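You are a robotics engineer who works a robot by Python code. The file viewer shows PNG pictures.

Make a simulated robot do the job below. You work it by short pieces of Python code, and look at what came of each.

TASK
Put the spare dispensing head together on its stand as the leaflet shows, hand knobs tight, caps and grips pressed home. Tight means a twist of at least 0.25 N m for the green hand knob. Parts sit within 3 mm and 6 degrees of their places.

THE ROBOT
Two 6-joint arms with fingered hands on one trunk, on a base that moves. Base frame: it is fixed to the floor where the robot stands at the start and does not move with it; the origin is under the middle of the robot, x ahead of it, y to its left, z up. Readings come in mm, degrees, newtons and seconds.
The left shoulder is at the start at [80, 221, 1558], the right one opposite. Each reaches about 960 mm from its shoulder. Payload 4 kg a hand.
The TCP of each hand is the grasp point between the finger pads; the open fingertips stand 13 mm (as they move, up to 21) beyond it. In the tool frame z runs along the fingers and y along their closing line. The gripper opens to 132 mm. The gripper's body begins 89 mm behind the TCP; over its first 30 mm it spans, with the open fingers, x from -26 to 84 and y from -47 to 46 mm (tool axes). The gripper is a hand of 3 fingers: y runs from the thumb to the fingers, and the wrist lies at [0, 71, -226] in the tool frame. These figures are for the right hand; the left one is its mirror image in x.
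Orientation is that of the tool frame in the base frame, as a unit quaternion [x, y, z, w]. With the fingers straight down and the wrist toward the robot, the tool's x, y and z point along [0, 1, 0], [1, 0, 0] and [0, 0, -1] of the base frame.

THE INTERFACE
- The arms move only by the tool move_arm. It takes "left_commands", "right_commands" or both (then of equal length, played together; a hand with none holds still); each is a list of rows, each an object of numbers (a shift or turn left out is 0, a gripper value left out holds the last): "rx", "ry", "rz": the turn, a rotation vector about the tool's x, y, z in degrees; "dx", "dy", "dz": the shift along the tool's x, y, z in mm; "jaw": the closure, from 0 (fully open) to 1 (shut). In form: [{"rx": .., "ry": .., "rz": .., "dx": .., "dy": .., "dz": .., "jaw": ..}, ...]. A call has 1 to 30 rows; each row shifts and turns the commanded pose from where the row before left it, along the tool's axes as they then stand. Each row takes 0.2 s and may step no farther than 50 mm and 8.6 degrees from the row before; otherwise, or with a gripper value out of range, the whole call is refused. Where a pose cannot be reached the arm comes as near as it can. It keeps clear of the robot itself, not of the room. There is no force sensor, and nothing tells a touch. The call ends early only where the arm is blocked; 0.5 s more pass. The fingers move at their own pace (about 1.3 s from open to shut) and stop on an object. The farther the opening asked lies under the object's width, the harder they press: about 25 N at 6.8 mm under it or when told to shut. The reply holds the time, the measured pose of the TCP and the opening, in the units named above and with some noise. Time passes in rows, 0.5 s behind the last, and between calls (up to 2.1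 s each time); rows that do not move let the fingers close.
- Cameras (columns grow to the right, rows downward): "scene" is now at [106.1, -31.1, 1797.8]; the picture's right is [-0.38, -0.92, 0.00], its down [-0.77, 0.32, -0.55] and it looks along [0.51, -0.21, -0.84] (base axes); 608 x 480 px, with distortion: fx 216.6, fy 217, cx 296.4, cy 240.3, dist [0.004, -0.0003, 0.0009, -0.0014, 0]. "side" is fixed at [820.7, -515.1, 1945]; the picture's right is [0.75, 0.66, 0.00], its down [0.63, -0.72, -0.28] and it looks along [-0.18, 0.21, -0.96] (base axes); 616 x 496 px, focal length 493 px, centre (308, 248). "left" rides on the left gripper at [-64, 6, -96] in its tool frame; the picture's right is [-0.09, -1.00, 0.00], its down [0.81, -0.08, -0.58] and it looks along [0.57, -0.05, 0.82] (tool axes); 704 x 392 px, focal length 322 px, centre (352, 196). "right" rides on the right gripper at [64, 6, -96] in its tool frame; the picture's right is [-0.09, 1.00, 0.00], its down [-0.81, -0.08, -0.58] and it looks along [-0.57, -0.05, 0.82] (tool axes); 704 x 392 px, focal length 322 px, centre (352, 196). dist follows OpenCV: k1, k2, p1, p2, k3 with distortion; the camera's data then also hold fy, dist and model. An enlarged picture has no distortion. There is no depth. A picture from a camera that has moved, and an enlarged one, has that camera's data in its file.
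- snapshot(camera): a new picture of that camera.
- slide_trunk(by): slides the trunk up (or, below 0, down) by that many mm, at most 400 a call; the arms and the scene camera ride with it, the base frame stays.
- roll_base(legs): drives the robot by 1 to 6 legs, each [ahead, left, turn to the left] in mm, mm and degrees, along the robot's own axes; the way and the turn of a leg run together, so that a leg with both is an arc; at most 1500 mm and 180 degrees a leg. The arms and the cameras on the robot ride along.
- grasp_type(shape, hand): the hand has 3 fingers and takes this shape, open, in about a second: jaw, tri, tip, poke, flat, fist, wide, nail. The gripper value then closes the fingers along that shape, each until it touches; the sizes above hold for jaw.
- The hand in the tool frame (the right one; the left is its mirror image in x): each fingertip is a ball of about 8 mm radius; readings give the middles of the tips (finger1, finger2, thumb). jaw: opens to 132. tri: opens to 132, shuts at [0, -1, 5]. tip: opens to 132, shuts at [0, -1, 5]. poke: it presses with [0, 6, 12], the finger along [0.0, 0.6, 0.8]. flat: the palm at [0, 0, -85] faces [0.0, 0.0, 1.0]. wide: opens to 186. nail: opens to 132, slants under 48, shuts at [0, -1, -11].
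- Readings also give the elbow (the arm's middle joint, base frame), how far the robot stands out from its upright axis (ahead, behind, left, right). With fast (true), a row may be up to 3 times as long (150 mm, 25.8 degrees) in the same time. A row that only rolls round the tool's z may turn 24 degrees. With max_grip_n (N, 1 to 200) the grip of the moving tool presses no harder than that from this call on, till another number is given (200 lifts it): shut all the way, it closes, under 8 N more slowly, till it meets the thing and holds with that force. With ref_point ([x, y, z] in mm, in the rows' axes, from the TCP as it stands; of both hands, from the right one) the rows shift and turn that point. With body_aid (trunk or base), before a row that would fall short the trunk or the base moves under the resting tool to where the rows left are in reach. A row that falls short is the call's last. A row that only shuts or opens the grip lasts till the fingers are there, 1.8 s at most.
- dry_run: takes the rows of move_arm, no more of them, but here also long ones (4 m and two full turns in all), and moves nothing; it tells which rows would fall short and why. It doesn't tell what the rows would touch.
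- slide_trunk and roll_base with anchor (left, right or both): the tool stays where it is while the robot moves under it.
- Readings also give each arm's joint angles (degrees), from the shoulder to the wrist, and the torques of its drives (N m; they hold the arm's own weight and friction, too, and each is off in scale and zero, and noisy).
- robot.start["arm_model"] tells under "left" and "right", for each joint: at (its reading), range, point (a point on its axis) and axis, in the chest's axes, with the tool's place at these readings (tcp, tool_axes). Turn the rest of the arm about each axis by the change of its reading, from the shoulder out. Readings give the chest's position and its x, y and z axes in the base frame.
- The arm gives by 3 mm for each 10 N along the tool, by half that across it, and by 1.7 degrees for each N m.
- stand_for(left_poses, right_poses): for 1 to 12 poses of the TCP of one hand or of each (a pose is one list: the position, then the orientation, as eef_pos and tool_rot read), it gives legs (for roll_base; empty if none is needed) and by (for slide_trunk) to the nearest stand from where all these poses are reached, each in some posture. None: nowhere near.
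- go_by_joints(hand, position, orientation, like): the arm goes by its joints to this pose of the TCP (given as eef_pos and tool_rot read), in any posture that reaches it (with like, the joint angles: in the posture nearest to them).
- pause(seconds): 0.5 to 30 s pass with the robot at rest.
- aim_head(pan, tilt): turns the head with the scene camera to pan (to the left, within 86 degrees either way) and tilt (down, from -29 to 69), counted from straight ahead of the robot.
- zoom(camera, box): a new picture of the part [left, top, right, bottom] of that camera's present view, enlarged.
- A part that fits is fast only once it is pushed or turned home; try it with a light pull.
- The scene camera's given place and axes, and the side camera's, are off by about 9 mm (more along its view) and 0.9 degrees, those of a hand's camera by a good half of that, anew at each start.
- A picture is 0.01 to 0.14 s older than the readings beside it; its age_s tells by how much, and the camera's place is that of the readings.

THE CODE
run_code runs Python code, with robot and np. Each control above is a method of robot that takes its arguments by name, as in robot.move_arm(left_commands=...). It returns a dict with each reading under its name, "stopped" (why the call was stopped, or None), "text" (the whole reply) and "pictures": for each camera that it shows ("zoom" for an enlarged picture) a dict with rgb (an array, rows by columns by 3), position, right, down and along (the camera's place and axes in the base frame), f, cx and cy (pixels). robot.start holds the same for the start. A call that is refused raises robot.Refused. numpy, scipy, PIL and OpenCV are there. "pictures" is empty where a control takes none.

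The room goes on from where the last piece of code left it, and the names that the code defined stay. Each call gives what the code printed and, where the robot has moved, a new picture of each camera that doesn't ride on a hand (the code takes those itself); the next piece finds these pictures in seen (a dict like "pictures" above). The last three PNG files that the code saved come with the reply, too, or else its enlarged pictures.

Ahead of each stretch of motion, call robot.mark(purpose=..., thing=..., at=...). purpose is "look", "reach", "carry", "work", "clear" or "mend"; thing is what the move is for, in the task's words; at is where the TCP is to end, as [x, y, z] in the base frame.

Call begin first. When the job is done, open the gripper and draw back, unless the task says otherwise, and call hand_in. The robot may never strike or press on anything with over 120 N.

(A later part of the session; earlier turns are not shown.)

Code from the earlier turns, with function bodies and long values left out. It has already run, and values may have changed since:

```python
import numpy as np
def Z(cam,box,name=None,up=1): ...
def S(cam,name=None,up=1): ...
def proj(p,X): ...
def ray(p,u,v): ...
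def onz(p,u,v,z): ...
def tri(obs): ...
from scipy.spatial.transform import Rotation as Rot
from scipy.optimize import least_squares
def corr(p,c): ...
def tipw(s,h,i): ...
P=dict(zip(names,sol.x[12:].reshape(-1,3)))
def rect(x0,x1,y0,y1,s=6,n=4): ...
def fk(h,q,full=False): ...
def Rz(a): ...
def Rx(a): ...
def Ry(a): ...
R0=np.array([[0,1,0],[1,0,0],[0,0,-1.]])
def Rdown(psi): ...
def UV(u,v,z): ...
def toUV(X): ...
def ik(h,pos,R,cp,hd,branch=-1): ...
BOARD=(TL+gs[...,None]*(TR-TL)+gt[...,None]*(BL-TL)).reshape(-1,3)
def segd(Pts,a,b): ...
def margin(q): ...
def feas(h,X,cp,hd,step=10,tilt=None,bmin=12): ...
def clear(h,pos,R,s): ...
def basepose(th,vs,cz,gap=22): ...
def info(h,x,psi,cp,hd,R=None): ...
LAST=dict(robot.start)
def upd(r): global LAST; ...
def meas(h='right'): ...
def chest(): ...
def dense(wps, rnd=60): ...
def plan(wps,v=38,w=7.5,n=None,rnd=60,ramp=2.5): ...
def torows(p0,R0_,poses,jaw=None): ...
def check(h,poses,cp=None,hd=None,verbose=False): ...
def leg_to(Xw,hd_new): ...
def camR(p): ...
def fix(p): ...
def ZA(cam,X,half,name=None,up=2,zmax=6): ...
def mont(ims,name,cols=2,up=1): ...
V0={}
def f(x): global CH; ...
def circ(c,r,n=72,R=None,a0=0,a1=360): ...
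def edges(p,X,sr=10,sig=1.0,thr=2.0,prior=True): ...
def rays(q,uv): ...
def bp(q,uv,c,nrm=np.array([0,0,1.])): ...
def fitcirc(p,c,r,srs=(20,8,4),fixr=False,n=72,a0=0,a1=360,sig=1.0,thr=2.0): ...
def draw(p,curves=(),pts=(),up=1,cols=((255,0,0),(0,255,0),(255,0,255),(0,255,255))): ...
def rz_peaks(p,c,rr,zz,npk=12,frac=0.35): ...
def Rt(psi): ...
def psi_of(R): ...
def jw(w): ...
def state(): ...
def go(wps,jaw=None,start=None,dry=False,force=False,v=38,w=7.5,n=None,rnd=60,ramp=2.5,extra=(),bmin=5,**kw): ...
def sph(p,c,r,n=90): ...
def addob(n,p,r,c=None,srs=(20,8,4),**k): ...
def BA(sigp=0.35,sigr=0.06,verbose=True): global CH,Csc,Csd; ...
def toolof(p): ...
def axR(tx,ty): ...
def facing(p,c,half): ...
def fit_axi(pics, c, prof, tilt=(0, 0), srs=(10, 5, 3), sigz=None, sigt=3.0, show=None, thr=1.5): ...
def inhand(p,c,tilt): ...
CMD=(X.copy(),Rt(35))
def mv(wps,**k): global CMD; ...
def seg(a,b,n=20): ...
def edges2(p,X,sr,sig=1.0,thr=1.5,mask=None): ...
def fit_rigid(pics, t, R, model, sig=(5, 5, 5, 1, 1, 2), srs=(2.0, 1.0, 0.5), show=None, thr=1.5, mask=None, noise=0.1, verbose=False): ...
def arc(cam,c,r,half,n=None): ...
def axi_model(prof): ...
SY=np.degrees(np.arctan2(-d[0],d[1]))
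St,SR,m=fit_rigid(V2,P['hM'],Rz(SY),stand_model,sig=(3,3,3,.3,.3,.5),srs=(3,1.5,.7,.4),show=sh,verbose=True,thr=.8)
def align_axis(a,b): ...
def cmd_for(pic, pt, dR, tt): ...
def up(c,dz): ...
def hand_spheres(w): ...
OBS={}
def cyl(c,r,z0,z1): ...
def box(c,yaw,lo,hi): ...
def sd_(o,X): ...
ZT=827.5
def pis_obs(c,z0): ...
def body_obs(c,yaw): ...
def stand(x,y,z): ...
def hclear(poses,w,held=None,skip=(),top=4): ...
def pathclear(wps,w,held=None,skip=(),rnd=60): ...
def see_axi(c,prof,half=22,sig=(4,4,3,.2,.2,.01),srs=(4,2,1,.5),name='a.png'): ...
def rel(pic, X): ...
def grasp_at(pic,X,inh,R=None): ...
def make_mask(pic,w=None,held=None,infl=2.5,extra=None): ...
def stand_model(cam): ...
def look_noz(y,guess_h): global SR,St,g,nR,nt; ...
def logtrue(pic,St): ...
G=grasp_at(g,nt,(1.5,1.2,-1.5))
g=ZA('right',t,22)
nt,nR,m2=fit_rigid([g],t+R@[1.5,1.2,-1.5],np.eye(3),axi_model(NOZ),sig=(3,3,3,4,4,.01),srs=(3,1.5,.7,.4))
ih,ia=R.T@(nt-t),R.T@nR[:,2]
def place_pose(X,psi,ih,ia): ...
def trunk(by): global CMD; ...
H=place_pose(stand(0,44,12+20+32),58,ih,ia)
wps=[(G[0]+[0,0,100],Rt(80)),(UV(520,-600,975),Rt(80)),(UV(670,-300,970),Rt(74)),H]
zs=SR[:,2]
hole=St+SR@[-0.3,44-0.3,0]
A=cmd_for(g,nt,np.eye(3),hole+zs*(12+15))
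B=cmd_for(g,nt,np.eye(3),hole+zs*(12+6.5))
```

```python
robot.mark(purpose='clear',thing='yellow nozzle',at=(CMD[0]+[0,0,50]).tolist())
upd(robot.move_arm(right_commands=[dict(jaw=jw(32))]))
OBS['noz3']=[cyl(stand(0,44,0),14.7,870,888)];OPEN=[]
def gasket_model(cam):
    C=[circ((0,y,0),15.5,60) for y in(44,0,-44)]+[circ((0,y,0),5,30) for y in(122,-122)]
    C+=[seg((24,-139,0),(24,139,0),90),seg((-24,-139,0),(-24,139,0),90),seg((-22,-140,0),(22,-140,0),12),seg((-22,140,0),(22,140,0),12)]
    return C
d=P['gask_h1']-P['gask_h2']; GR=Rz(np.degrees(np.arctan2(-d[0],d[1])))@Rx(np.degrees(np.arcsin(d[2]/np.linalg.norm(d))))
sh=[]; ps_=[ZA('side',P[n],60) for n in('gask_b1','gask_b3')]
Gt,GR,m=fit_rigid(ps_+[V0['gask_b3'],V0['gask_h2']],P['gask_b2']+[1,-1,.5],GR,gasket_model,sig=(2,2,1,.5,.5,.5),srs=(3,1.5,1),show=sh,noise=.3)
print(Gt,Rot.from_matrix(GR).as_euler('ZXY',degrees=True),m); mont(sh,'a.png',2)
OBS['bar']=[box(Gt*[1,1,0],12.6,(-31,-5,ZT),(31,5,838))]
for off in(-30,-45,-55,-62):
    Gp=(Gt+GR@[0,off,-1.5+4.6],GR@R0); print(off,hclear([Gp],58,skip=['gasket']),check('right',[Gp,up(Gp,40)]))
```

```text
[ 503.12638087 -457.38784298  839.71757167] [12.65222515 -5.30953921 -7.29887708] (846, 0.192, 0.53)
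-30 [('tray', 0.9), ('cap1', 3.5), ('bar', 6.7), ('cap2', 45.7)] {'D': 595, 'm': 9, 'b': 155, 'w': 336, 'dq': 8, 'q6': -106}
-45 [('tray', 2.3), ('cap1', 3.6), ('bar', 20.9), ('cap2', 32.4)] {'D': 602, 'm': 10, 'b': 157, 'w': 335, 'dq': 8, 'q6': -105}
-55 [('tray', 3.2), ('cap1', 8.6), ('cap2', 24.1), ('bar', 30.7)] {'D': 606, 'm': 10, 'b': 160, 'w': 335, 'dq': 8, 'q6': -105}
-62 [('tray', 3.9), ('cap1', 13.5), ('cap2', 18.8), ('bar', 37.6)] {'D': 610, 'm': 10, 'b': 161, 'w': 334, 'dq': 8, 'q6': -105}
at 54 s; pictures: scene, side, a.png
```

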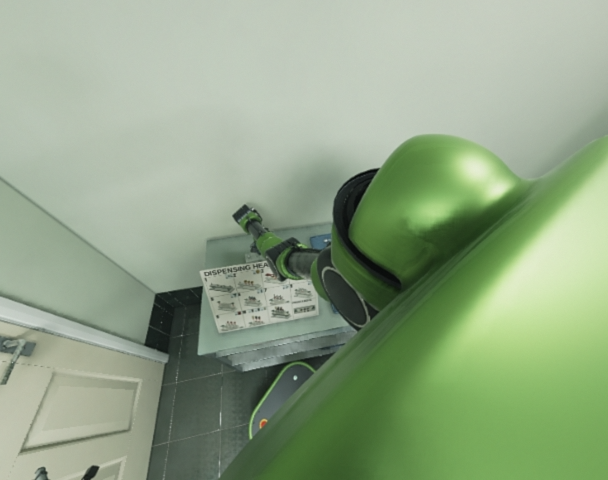

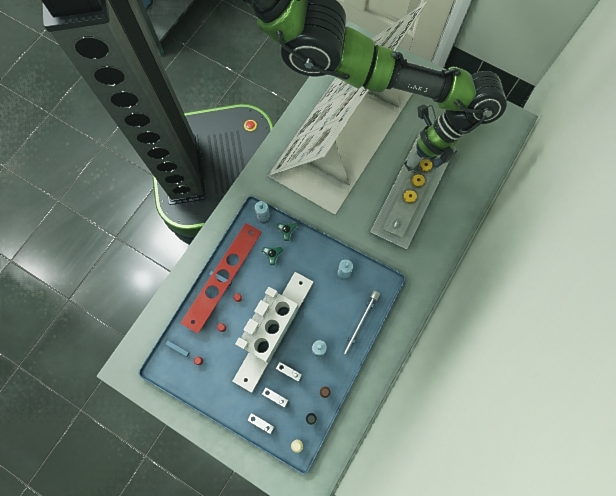

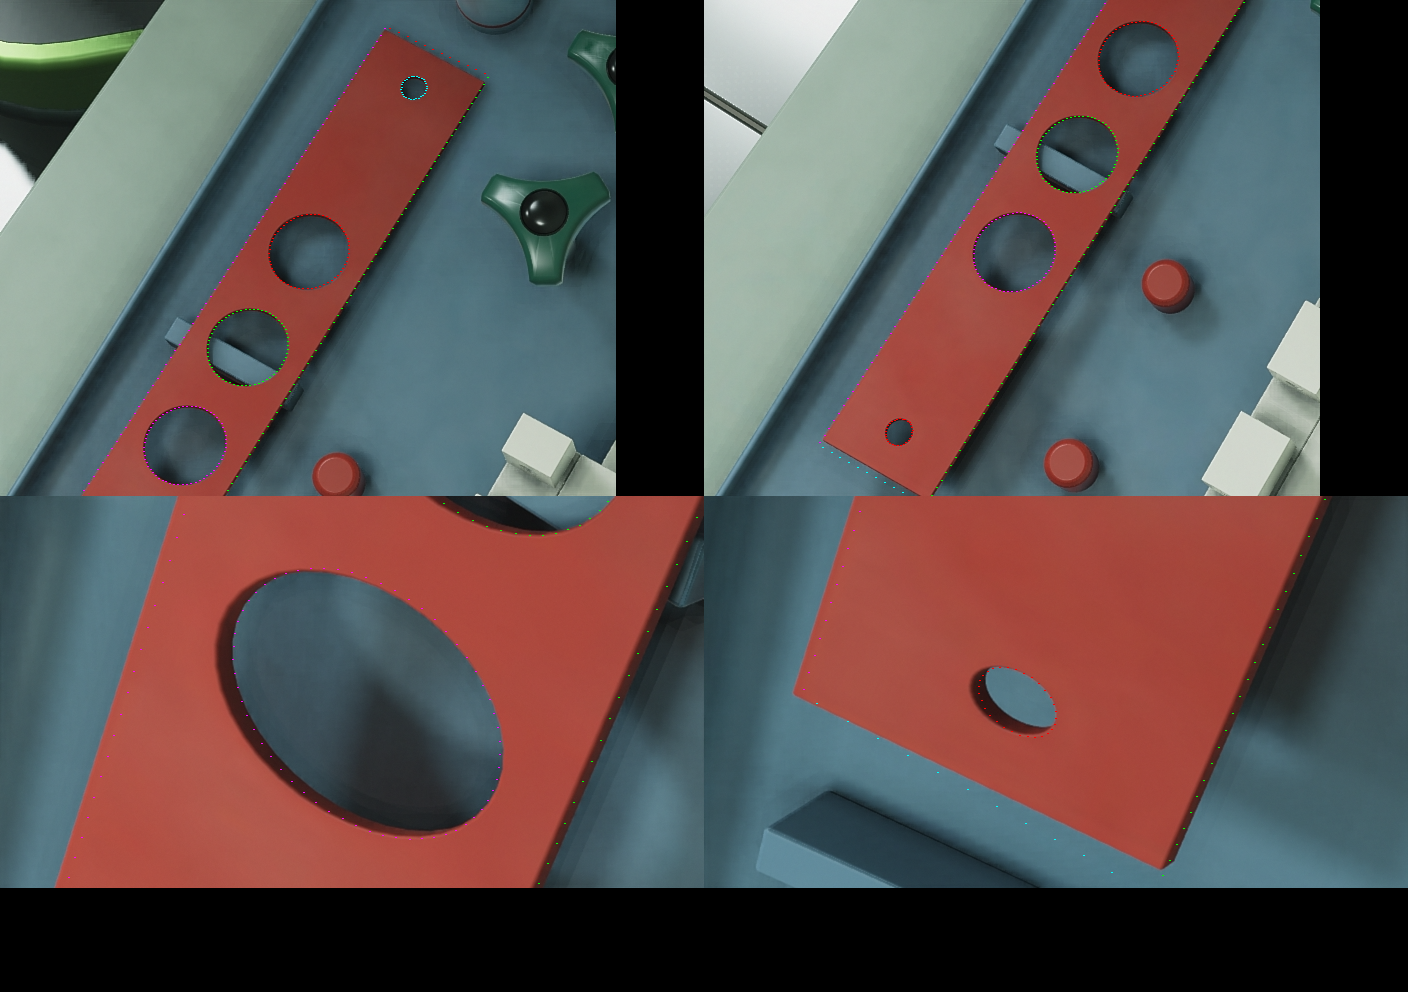

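```python
GP=dict(th=3.0,hl=138.0,rb=15.5,rs=5.0,hw=24.0)
def gasket_model(cam):
    th,hl,rb,rs,hw=[GP[k] for k in('th','hl','rb','rs','hw')];C=[]
    for y,r in[(44,rb),(0,rb),(-44,rb),(122,rs),(-122,rs)]:
        C+=[arc(cam,(0,y,0),r,75,24),arc(cam,(0,y,-th),r,-55,18)]
    for s in(1,-1):
        z=-th if cam[0]*s>hw else 0; C.append(seg((s*hw,-hl+2,z),(s*hw,hl-2,z),90))
        z=-th if cam[1]*s>hl else 0; C.append(seg((-22,s*hl,z),(22,s*hl,z),12))
    return C
GR=Rz(12.6)@Rx(-4.9)
for th in(2,3):
    GP['th']=th; sh=[]
    Gt,GR2,m=fit_rigid([V0['gask_b3'],V0['gask_h2']],P['gask_b2']+[1,-1,.5],GR,gasket_model,sig=(2,2,1,.3,.3,.5),srs=(2,1,.6),show=sh,noise=.15,verbose=(th==3))
    print(th,Gt,Rot.from_matrix(GR2).as_euler('ZXY',degrees=True),m)
Gt,GR2,m=fit_rigid(ps_,P['gask_b2']+[1,-1,.5],GR,gasket_model,sig=(2,2,.3,.2,.1,.5),srs=(2,1),show=sh,noise=.3,verbose=True)
print(Gt,Rot.from_matrix(GR2).as_euler('ZXY',degrees=True),m)
mont(sh[:2],'a.png',2)
```

```text
2 [ 500.83479254 -462.48411721  833.36451014] [13.03888407 -6.13885814 -2.59369584] (167, 0.146, 0.6)
   curve 2 4 -0.05 0.29
   curve 3 2 -0.07 0.07
   curve 4 2 0.15 0.15
   curve 5 13 -0.29 0.29
   curve 10 18 -0.19 0.19
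   curve 12 18 0.41 0.41
   curve 8 24 -0.02 0.03
   curve 9 12 0.38 0.38
   curve 10 16 -0.71 0.71
   curve 12 11 0.07 0.07
   curve 13 12 0.04 0.18
3 [ 500.59374796 -463.51362333  833.53377769] [13.22252904 -5.83479414 -2.02280383] (132, 0.217, 0.48)
   curve 0 24 0.34 0.34
   curve 1 18 0.11 0.11
   curve 2 24 0.24 0.24
   curve 3 18 0.2 0.2
   curve 4 24 0.14 0.14
   curve 5 18 0.28 0.28
   curve 6 18 0.56 0.56
   curve 7 18 0.13 0.13
   curve 10 3 -0.48 0.48
   curve 11 12 0.94 0.94
   curve 0 24 0.36 0.36
   curve 1 18 0.1 0.1
   curve 2 24 0.26 0.26
   curve 3 18 0.18 0.18
   curve 4 24 0.15 0.15
   curve 5 18 0.27 0.27
   curve 8 24 0.17 0.17
   curve 9 18 0.49 0.49
   curve 10 1 -0.89 0.89
   curve 13 10 -0.13 0.13
[ 502.99783056 -457.20960751  840.89192362] [12.6379622  -4.8644597   0.24151904] (356, 0.209, 0.47)
at 54 s; pictures: a.png
```

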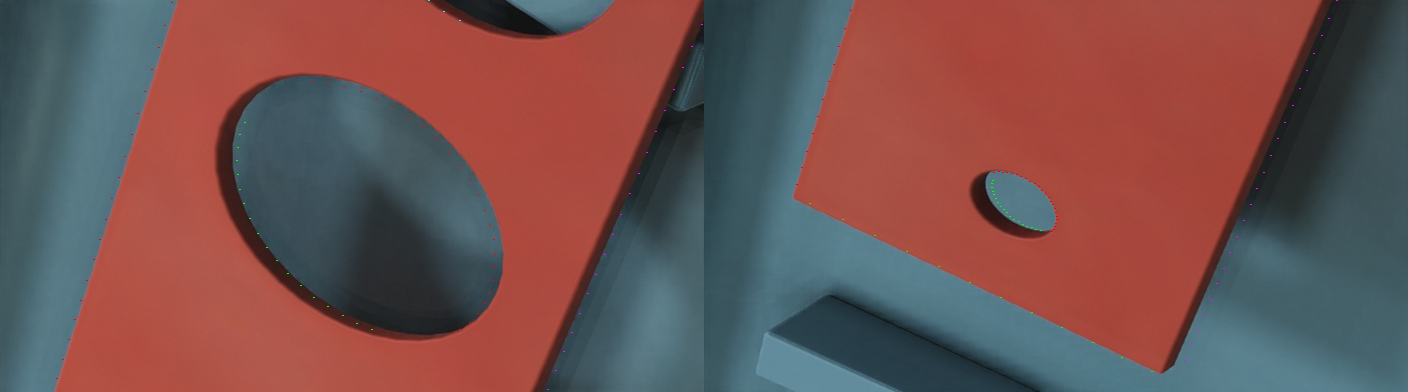

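```python
GR=Rz(12.64)@Rx(-4.86); Gt=np.array([503.0,-457.2,840.9])
Gp=(Gt+GR@[0,-48,3.1],GR@R0)
H=(Gp[0]+GR[:,2]*35,Gp[1])
wps=[(CMD[0]+[0,0,55],Rt(80)),(UV(680,-300,965),Rt(88)),(UV(520,-520,955),Rt(60)),(H[0]+[0,0,25],Rt(20)),H]
print(pathclear(wps,40,rnd=70))
mv(wps,v=42,rnd=70,dry=True);
```

```text
[('stand', 2.3), ('noz2', 3.3), ('noz3', 5.1), ('gasket', 16.4)]
rows 24 {'D': 692, 'm': 3, 'b': 27, 'w': 75, 'dq': 10, 'q6': -112}
every row is in reach
at 54 s; pictures: scene, side
```

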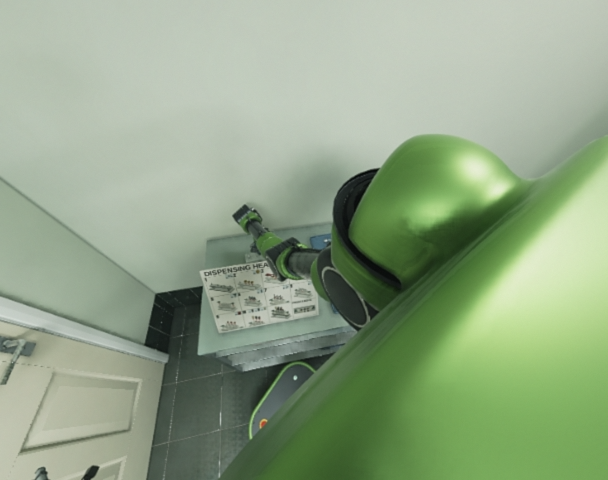

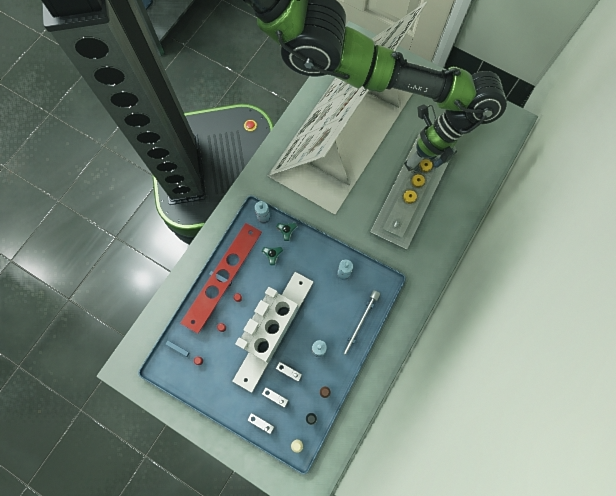

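```python
robot.mark(purpose='reach',thing='red gasket',at=Gp[0].tolist())
mv(wps,v=42,rnd=70,jaw=lambda i,n:jw(57) if i>=5 else None)
pg=[ZA('right',Gt+GR@[0,y,0],30) for y in(0,-44,-122)]
def fit_dims(pics,t,R,model,D,keys,sig=(3,3,3,.2,.2,.5),srs=(2,1,.6,.4),mask=None,dsig=1.0,show=None,thr=1.5):
    x=np.r_[np.zeros(6),[D[k] for k in keys]]; x0=x.copy(); sg=np.r_[sig,[dsig]*len(keys)]
    def st(x):
        for k,v in zip(keys,x[6:]): D[k]=float(v)
        return t+x[:3],Rot.from_rotvec(np.radians(x[3:6])).as_matrix()@R
    for sr in srs:
        tt,RR=st(x);E=[]
        for p in pics:
            q=fix(p);cam=RR.T@(q['position']-tt)
            for ci,C in enumerate(model(cam)):
                Xw=tt+C@RR.T; dep=(Xw-q['position'])@q['along']
                if dep.mean()<10: continue
                I,e,nr=edges2(p,Xw,max(2,sr*q['f']/dep.mean()),mask=mask,thr=thr)
                if len(I): E.append((q,cam,ci,I,e,nr,dep[I]/q['f']))
        N=sum(len(e[3]) for e in E)
        def f(x):
            tt,RR=st(x);o=[];cache={}
            for q,cam,ci,I,e,nr,sc in E:
                k=tuple(cam)
                if k not in cache: cache[k]=model(cam)
                o.append(((proj(q,tt+cache[k][ci][I]@RR.T)-e)*nr).sum(1)*sc/.1)
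            return np.concatenate(o+[(x-x0)/sg])
        def loss(z):
            k=np.arange(len(z))<N; s2=max(1,(sr/.4)**2); y=z/s2
            return np.where(k,[s2*np.log1p(y),1/(1+y),-1/(1+y)**2/s2],[z,np.ones_like(z),0*z])
        s=least_squares(f,x,loss=loss);x=s.x
    tt,RR=st(x);res=np.abs(s.fun[:N])*.1
    if show is not None:
        for p in pics: show.append(draw(p,[tt+C@RR.T for C in model(RR.T@(fix(p)['position']-tt))]))
    print({k:round(D[k],2) for k in keys})
    return tt,RR,(N,round(float(np.median(res)),3),round(float((res<.2).mean()),2))
GP.update(th=2.5,hl=138,rb=15.75,rs=5.25,hw=23.2); sh=[]
gt,gR,m=fit_dims(pg,Gt,GR,gasket_model,GP,['th','hl','rb','rs','hw'],srs=(3,2,1,.6,.4),mask=make_mask(pg[0]),show=sh)
print(gt,Rot.from_matrix(gR).as_euler('ZXY',degrees=True),m); mont(sh+[S('right')],'a.png')
```

```text
rows 24 {'D': 692, 'm': 3, 'b': 27, 'w': 75, 'dq': 10, 'q6': -112}
t 59.8 tcp [ 513.3 -501.8  883. ] uv [ 418.6 -583.2  883. ] psi 2.7 zaxis [ 0.0181 -0.0861 -0.9961] w 56.5 tips [[11.5, 35.8, 5.2], [-11.6, 36.0, 5.1], [-0.4, -37.3, 4.1]] 
 q [89.5, 6.4, 0.0, 81.3, -34.6, -109.1, -53.9] tq [0.71, 14.79, -0.14, 8.91, -0.37, -0.04, 0.03] chest z 1527.8
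 off [ 0.5 -1.1  0.1] [-0.2   0.03  0.04]
{'th': -0.26, 'hl': 138.08, 'rb': 15.35, 'rs': 4.89, 'hw': 22.93}
[ 502.27365016 -456.12761499  838.66620493] [12.65430622 -5.02384924 -0.04913921] (277, 0.019, 1.0)
at 60 s; pictures: scene, side, a.png
```

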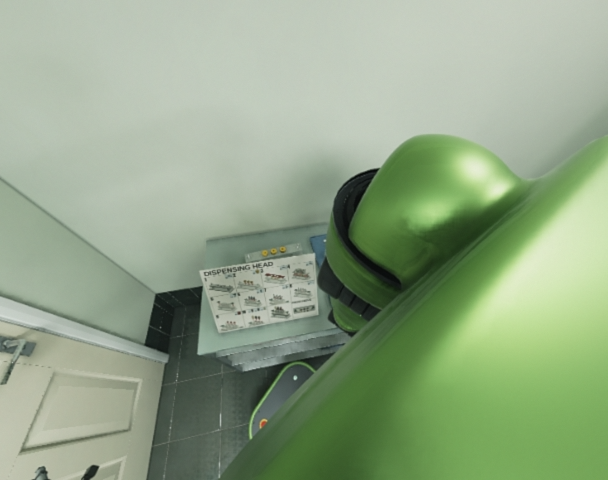

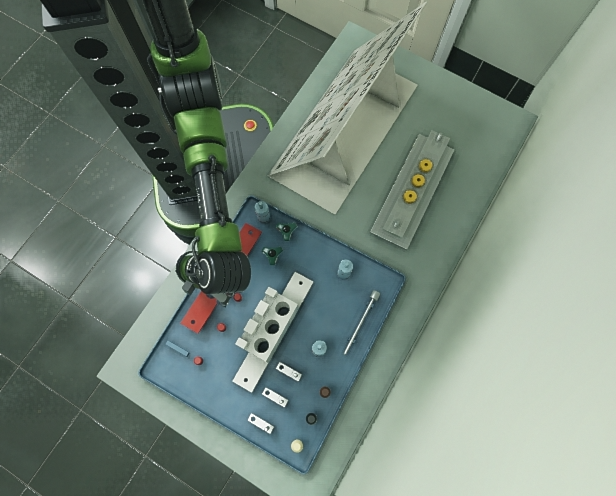

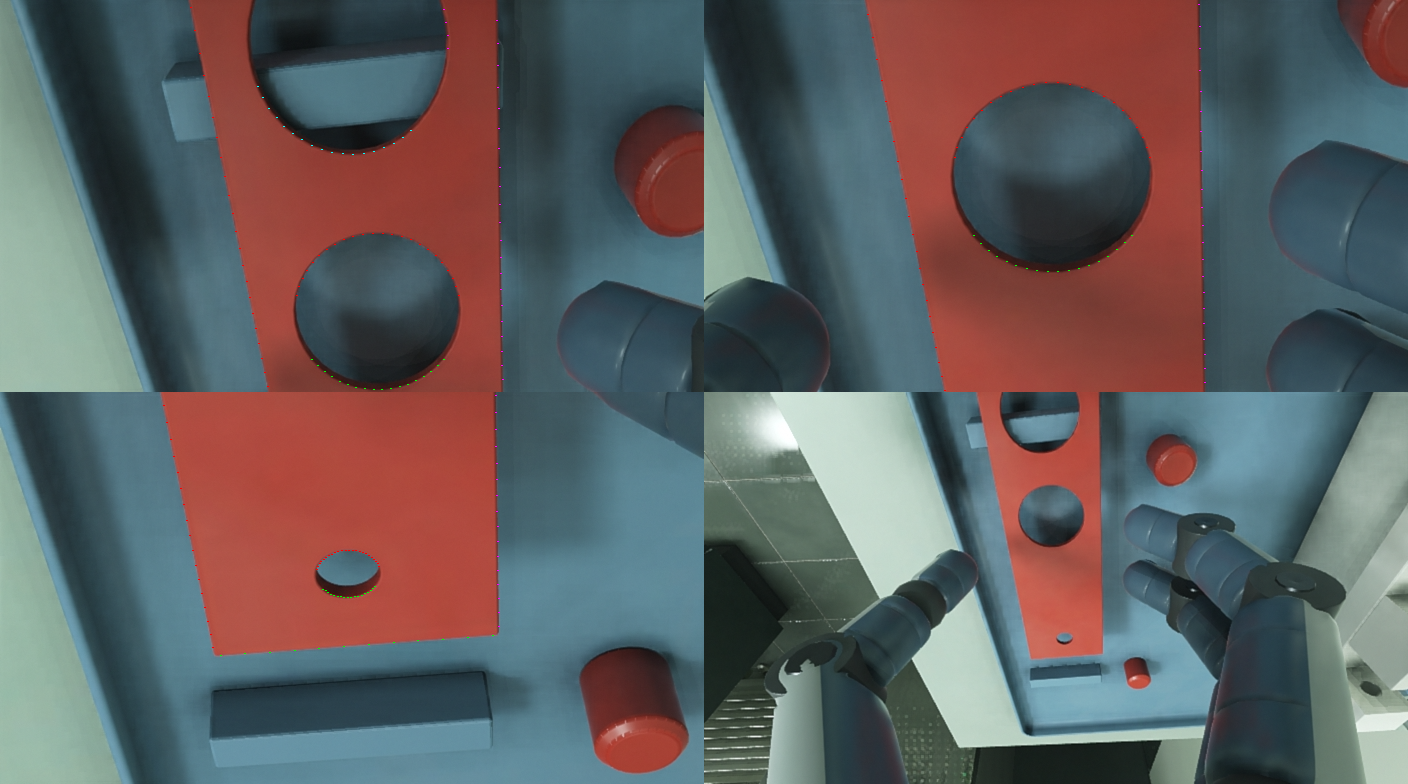

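```python
GP.update(th=0.0,hl=138.0,rb=15.4,rs=4.92,hw=22.97)
def cmd_pose(pic,X,R):
    t,Rr=toolof(pic); return CMD[0]+CMD[1]@(Rr.T@(X-t)),CMD[1]@(Rr.T@R)
Rg=gR@R0; G=cmd_pose(pg[0],gt+gR@[0,-48,0]-Rg@[1,-0.5,3.5],Rg)
print(G[0]-CMD[0],np.degrees(Rot.from_matrix(G[1]@CMD[1].T).as_rotvec()))
mv([G],v=10)
def look_gasket(t0,R0_,sig=(3,3,3,2,2,2),name='a.png'):
    global pg,gt,gR
    pg=[ZA('right',t0+R0_@[0,y,0],24) for y in(0,-44,-122)]; sh=[]
    gt,gR,m=fit_rigid(pg,t0,R0_,gasket_model,sig=sig,srs=(3,2,1,.5,.3),mask=make_mask(pg[0]),show=sh)
    t,R=toolof(pg[0]); print('gasket',gt.round(2),Rot.from_matrix(gR).as_euler('ZXY',degrees=True).round(2),m,'in tool',(R.T@(gt+gR@[0,-48,0]-t)).round(2),Rot.from_matrix(R0.T@R.T@gR).as_rotvec(degrees=True).round(2))
    mont(sh+[S('right')],name,2,.8)
look_gasket(gt,gR)
```

```text
[  1.93759807  -2.70659043 -34.87778291] [-0.1764595  -0.13984981 -0.03503596]
rows 6 {'D': 622, 'm': 6, 'b': 150, 'w': 304, 'dq': 2, 'q6': -109}
t 61.7 tcp [ 515.3 -502.9  849.3] uv [ 420.3 -584.6  849.3] psi 2.7 zaxis [ 0.0194 -0.0846 -0.9962] w 56.5 tips [[11.5, 35.8, 5.2], [-11.6, 36.0, 5.1], [-0.4, -37.3, 4.1]] 
 q [89.5, 8.0, 0.0, 73.7, -33.6, -104.1, -50.4] tq [-0.29, 13.87, -0.07, 8.68, -0.39, -0.07, 0.04] chest z 1527.8
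 off [0.6 0.5 1.2] [0.07 0.1  0.08]
gasket [ 503.26 -455.86  838.81] [12.59 -5.21 -0.18] (245, 0.029, 1.0) in tool [ 0.45 -1.14  5.51] [-0.33 -0.16 -0.02]
at 62 s; pictures: scene, side, a.png
```

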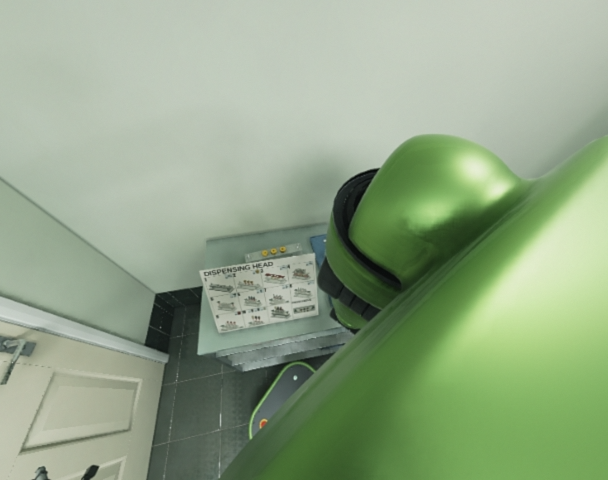

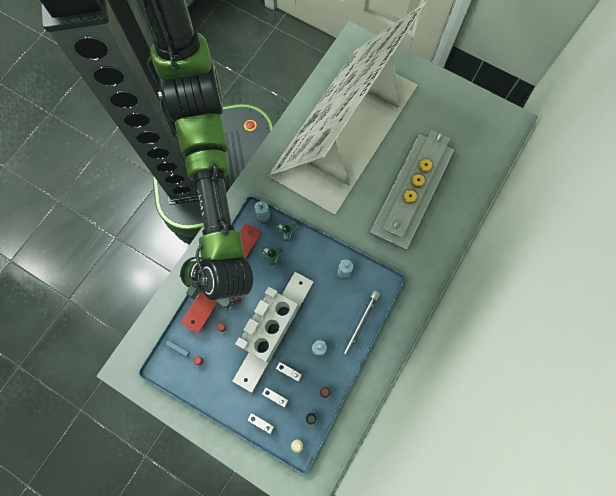

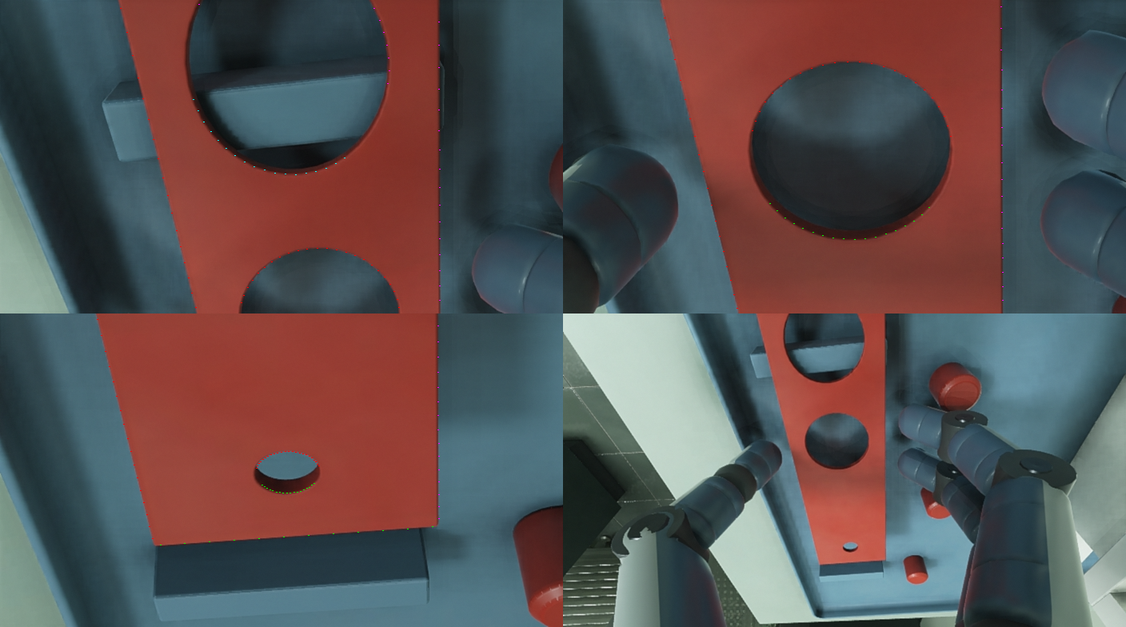

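```python
G=(CMD[0]+CMD[1]@[0,-0.4,2.4],CMD[1])
mv([G],n=1,extra=[dict(jaw=1.0)],max_grip_n=20)
look_gasket(gt,gR)
```

```text
rows 2 {'D': 624, 'm': 11, 'b': 150, 'w': 305, 'dq': 0, 'q6': -104}
t 63.1 tcp [ 515.3 -504.2  846.8] uv [ 420.1 -585.9  846.8] psi 2.7 zaxis [ 0.0194 -0.0846 -0.9962] w 42.6 tips [[11.9, 29.1, 4.6], [-12.0, 29.8, 4.8], [0.1, -28.2, 2.8]] 
 q [89.5, 8.1, 0.0, 73.1, -33.5, -103.7, -50.2] tq [0.13, 14.46, -0.05, 8.85, -0.41, -0.12, 0.01] chest z 1527.8
 off [ 0.9 -0.5  1.1] [0.07 0.1  0.08]
gasket [ 503.48 -456.02  839.66] [13.22 -5.22  0.96] (230, 0.028, 1.0) in tool [0.13 0.03 2.23] [-0.37  0.88  0.56]
at 63 s; pictures: scene, side, a.png
```

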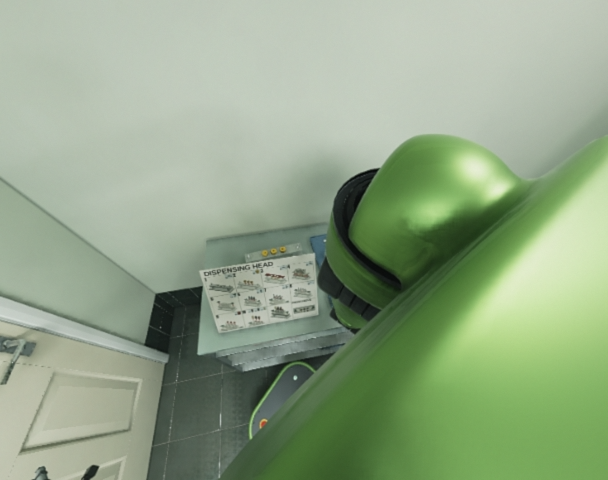

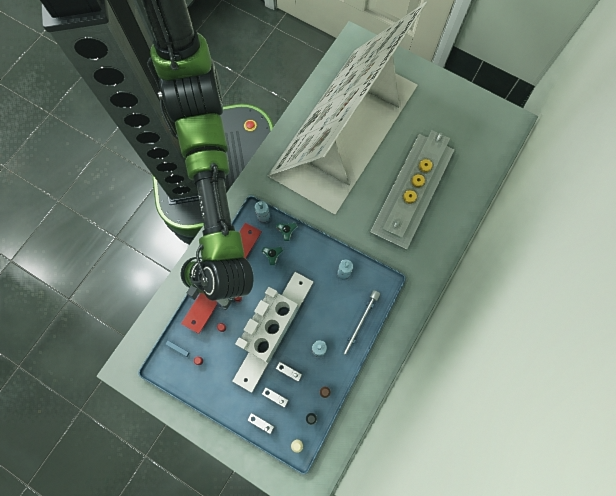

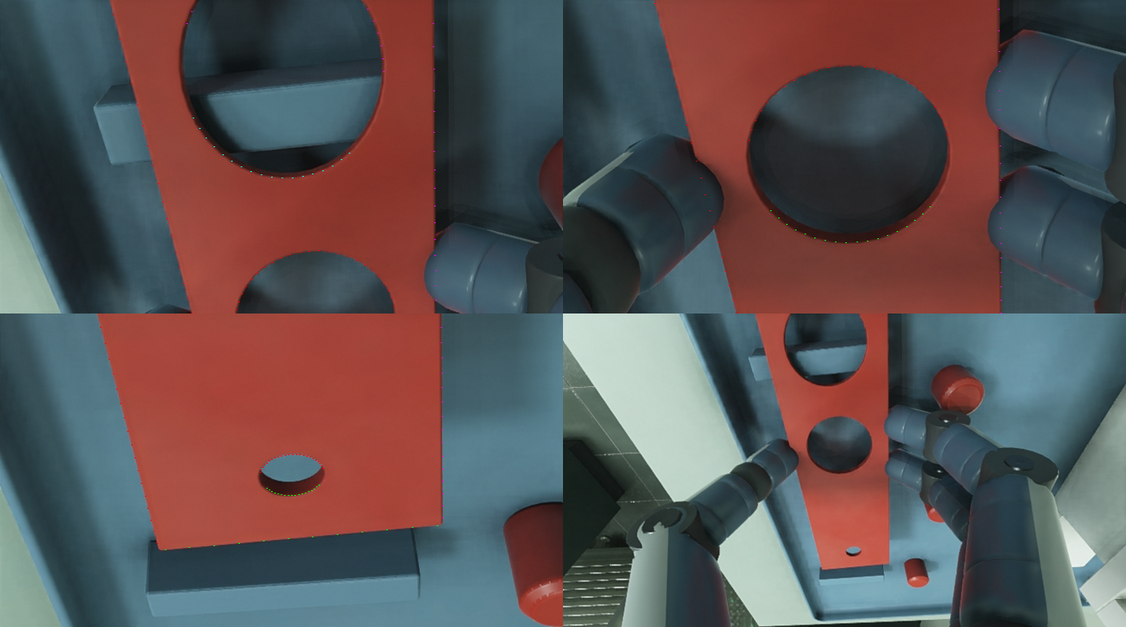

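```python
robot.mark(purpose='carry',thing='red gasket',at=stand(0,-48,8).tolist())
trunk(30)
t,R=meas()
look_gasket(gt+[0,0,30],gR,sig=(3,3,3,3,3,2))
t,R=toolof(pg[0]); Tg=(R.T@(gt-t),R.T@gR)   # gasket in tool
def tool_for(Tin,X,Rw):
    R=Rw@Tin[1].T; return (np.asarray(X,float)-R@Tin[0],R)
held=np.array([[*(Tg[0]+Tg[1]@[x,y,-1]),4] for x in(-20,0,20) for y in np.linspace(-135,135,19)])
del OBS['gasket']
def gp(u,v,z,yaw=4.2,roll=0): return tool_for(Tg,UV(u,v,z),Rz(9.98+yaw)@Ry(-roll))
H=tool_for(Tg,stand(0,0,40),Rz(SY))
wps=[gp(420,-545,955,4,12),gp(690,-470,955,4,22),gp(690,-160,945,4.2,12),H]
print(pathclear(wps,43,held=held,skip=['bar','tray'],rnd=90))
D_=dense([CMD]+wps,90)[::8]; print('gasket to board',min(np.linalg.norm((p+R_.apply(held[:,:3]))[:,None]-BOARD[None],axis=2).min() for p,R_ in D_))
mv(wps,v=36,rnd=90,dry=True);
```

```text
t 64.2 tcp [ 514.7 -503.   875.9] uv [ 419.7 -584.6  875.9] psi 2.7 zaxis [ 0.0194 -0.0846 -0.9962] w 42.6 tips [[11.9, 29.1, 4.6], [-12.0, 29.8, 4.8], [-0.3, -29.2, 3.3]] 
 q [89.6, 8.0, 0.0, 73.6, -33.6, -103.9, -50.4] tq [-0.36, 14.1, -0.05, 9.35, -0.45, -0.2, -0.03] chest z 1554.8
 off [0.3 0.7 0.2]
gasket [ 502.92 -456.47  866.27] [13.22 -6.63  1.02] (229, 0.032, 0.98) in tool [ 0.17 -0.02  2.2 ] [-1.74  0.96  0.45]
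[('stand', 4.8), ('pis2', 17.2), ('pis1', 18.4), ('body', 20.5)]
gasket to board 122.1216317957499
rows 22 {'D': 697, 'm': -2, 'b': 42, 'w': 35, 'dq': 12, 'q6': -117}
right hand would fall short: row 16, 17, 18, 19, 20 (row 16: joint 5 at its end (1 is at the shoulder); short by 9.0 mm and 0.0 degrees; another posture of the arm reaches the last pose; with body_aid the robot looks for a place from which the rows are in reach)
at 64 s; pictures: scene, side, a.png
```

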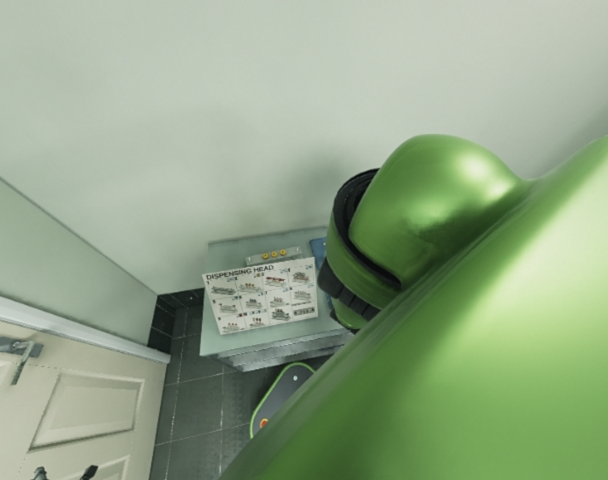

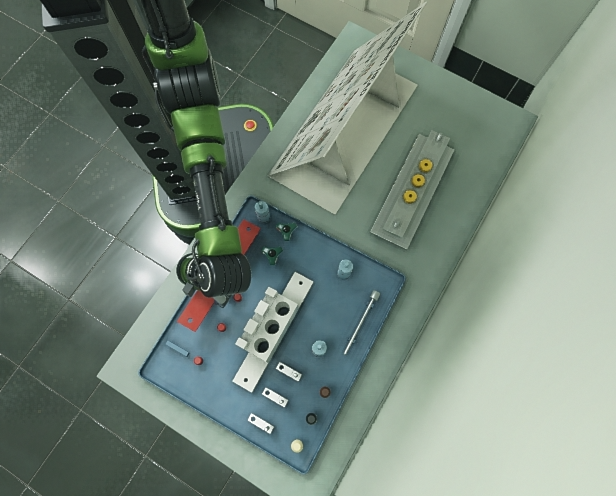

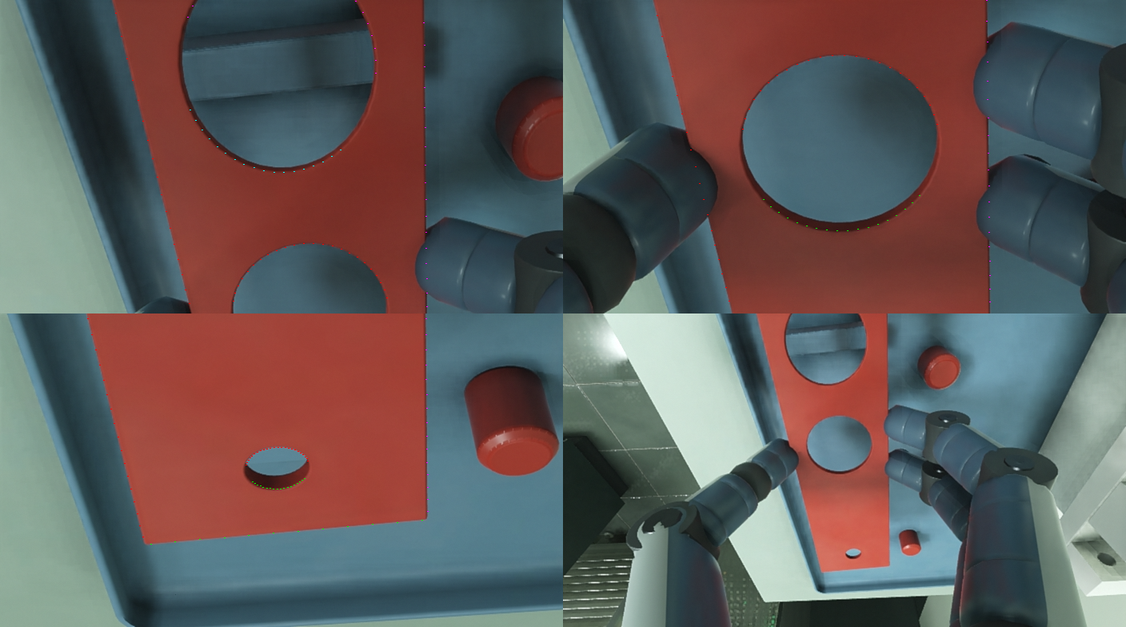

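```python
wps=[gp(420,-545,955,4,12),gp(690,-470,957,4,28),gp(690,-160,942,4.2,22),gp(688,-124,927,4.2,9),H]
print(pathclear(wps,43,held=held,skip=['bar','tray'],rnd=90))
mv(wps,v=36,rnd=90)
t,R=meas(); look_gasket(t+R@Tg[0],R@Tg[1],sig=(3,3,3,3,3,2))
```

```text
[('stand', 4.8), ('pis2', 15.4), ('pis1', 18.4), ('body', 20.1)]
rows 23 {'D': 697, 'm': -1, 'b': 39, 'w': 35, 'dq': 12, 'q6': -116}
Traceback (most recent call last):
  File "code54", line 4, in <module>
    mv(wps,v=36,rnd=90)
    ~~^^^^^^^^^^^^^^^^^
  File "code30", line 10, in mv
    r=go(wps,start=CMD,**k)
  File "code24", line 18, in go
    if not t.startswith('every row') and not force: raise RuntimeError(t)
                                                    ^^^^^^^^^^^^^^^^^^^^^
RuntimeError: right hand would fall short: row 21 (row 21: joint 5 at its end (1 is at the shoulder); short by 10.0 mm and 5.0 degrees; another posture of the arm reaches the last pose; with body_aid the robot looks for a place from which the rows are in reach)
right fingertips at the last pose, as now bent (base frame): [[736.0, -28.0, 915.0], [741.0, -51.0, 914.0], [682.0, -53.0, 915.0]]
at 64 s; pictures: scene, side
```

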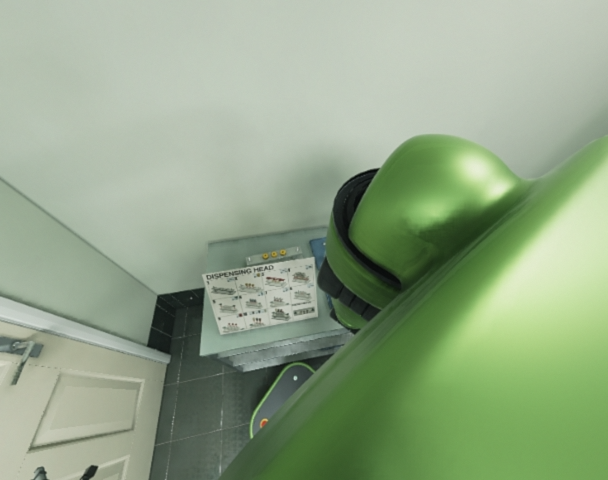

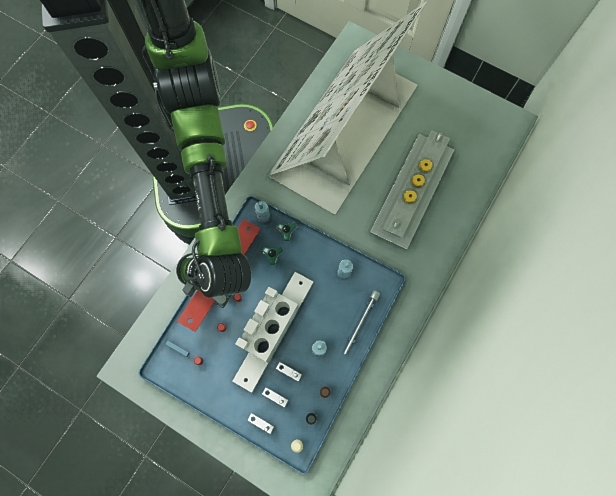

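```python
wps=[gp(420,-545,955,4,12),gp(690,-470,957,4,26),gp(690,-160,942,4.2,16),H]
cp,hd=chest()
for dz in(0,10,16,22):
    print(dz,check('right',plan([up(CMD,dz)]+wps,v=36,rnd=90),cp+[0,0,dz],hd),check('right',[H],cp+[0,0,dz],hd))
```

```text
0 {'D': 697, 'm': -1, 'b': 41, 'w': 35, 'dq': 13, 'q6': -116} {'D': 697, 'm': 0, 'b': 58, 'w': 35, 'dq': 0, 'q6': -115}
10 {'D': 703, 'm': 1, 'b': 48, 'w': 35, 'dq': 13, 'q6': -114} {'D': 703, 'm': 3, 'b': 69, 'w': 35, 'dq': 0, 'q6': -112}
16 {'D': 706, 'm': 2, 'b': 51, 'w': 35, 'dq': 14, 'q6': -113} {'D': 706, 'm': 5, 'b': 76, 'w': 35, 'dq': 0, 'q6': -110}
22 {'D': 710, 'm': 3, 'b': 54, 'w': 35, 'dq': 14, 'q6': -112} {'D': 710, 'm': 7, 'b': 84, 'w': 35, 'dq': 0, 'q6': -108}
at 64 s; pictures: none, as the robot has not moved
```

```python
trunk(16)
mv(wps,v=36,rnd=90)
t,R=meas(); look_gasket(t+R@Tg[0],R@Tg[1],sig=(3,3,3,3,3,2))
```

```text
t 65.0 tcp [ 514.8 -502.2  892.5] uv [ 420.  -583.8  892.5] psi 2.7 zaxis [ 0.0194 -0.0846 -0.9962] w 42.6 tips [[11.9, 29.1, 4.6], [-12.0, 29.8, 4.8], [-0.3, -29.2, 3.3]] 
 q [89.5, 7.9, 0.0, 73.8, -33.6, -104.0, -50.4] tq [0.25, 14.03, -0.11, 9.39, -0.48, -0.2, -0.04] chest z 1571.0
 off [0.4 1.5 0.8]
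rows 22 {'D': 707, 'm': 2, 'b': 51, 'w': 35, 'dq': 14, 'q6': -113}
t 70.0 tcp [707.4 -47.9 919.9] uv [ 688.4 -169.8  919.9] psi 3.65 zaxis [ 0.0075  0.0322 -0.9995] w 42.5 tips [[11.9, 29.1, 4.6], [-12.0, 29.8, 4.8], [-0.3, -29.2, 3.3]] 
 q [33.9, 33.3, 0.0, 40.7, 4.2, -112.8, 3.7] tq [-0.24, 24.25, -0.15, 8.49, 0.02, -0.35, -0.01] chest z 1570.6
 off [-2.8 -0.4  1.9] [-0.07  0.08 -0.09]
gasket [ 6.9533e+02 -3.6000e-01  9.1682e+02] [14.15 -0.81 -0.06] (221, 0.034, 0.94) in tool [0.06 0.03 2.4 ] [-2.55  0.92  0.46]
at 70 s; pictures: scene, side, a.png
```

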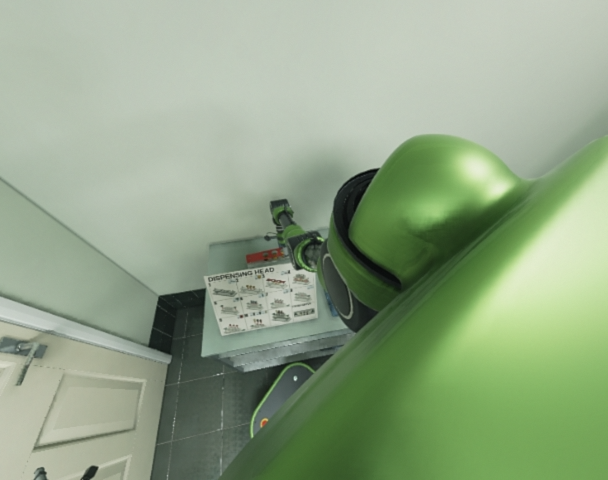

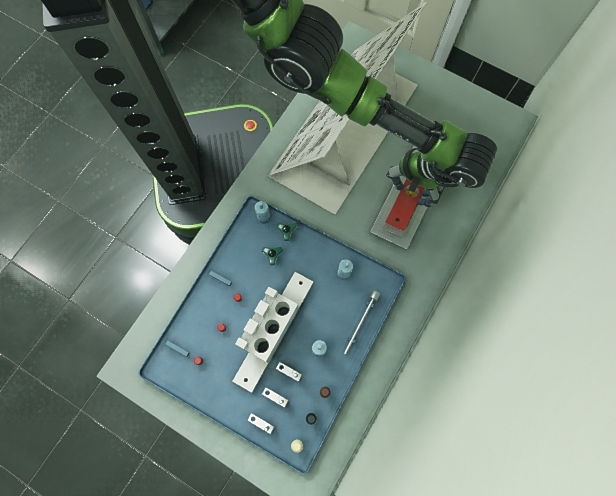

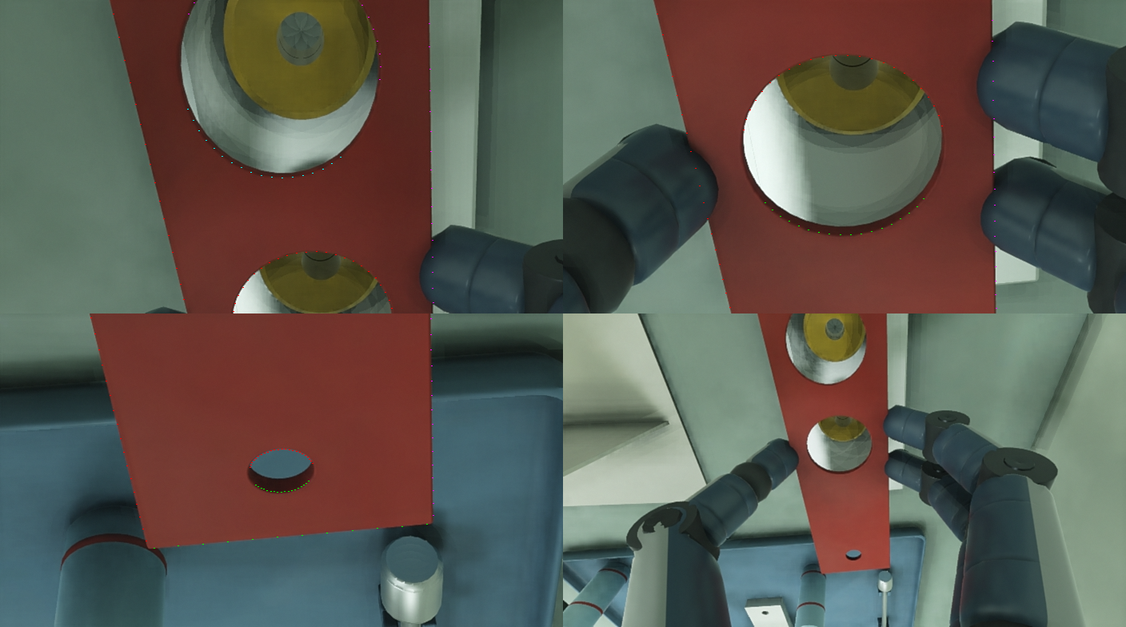

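```python
a=ZA('side',stand(0,-95,25),60); b=ZA('scene',stand(0,80,25),60)
c=ZA('right',stand(0,-20,12),40)
mont([a,b],'a.png',2,1.5); mont([c],'b.png',1,1.5)
```

```text
at 70 s; pictures: a.png, b.png
```

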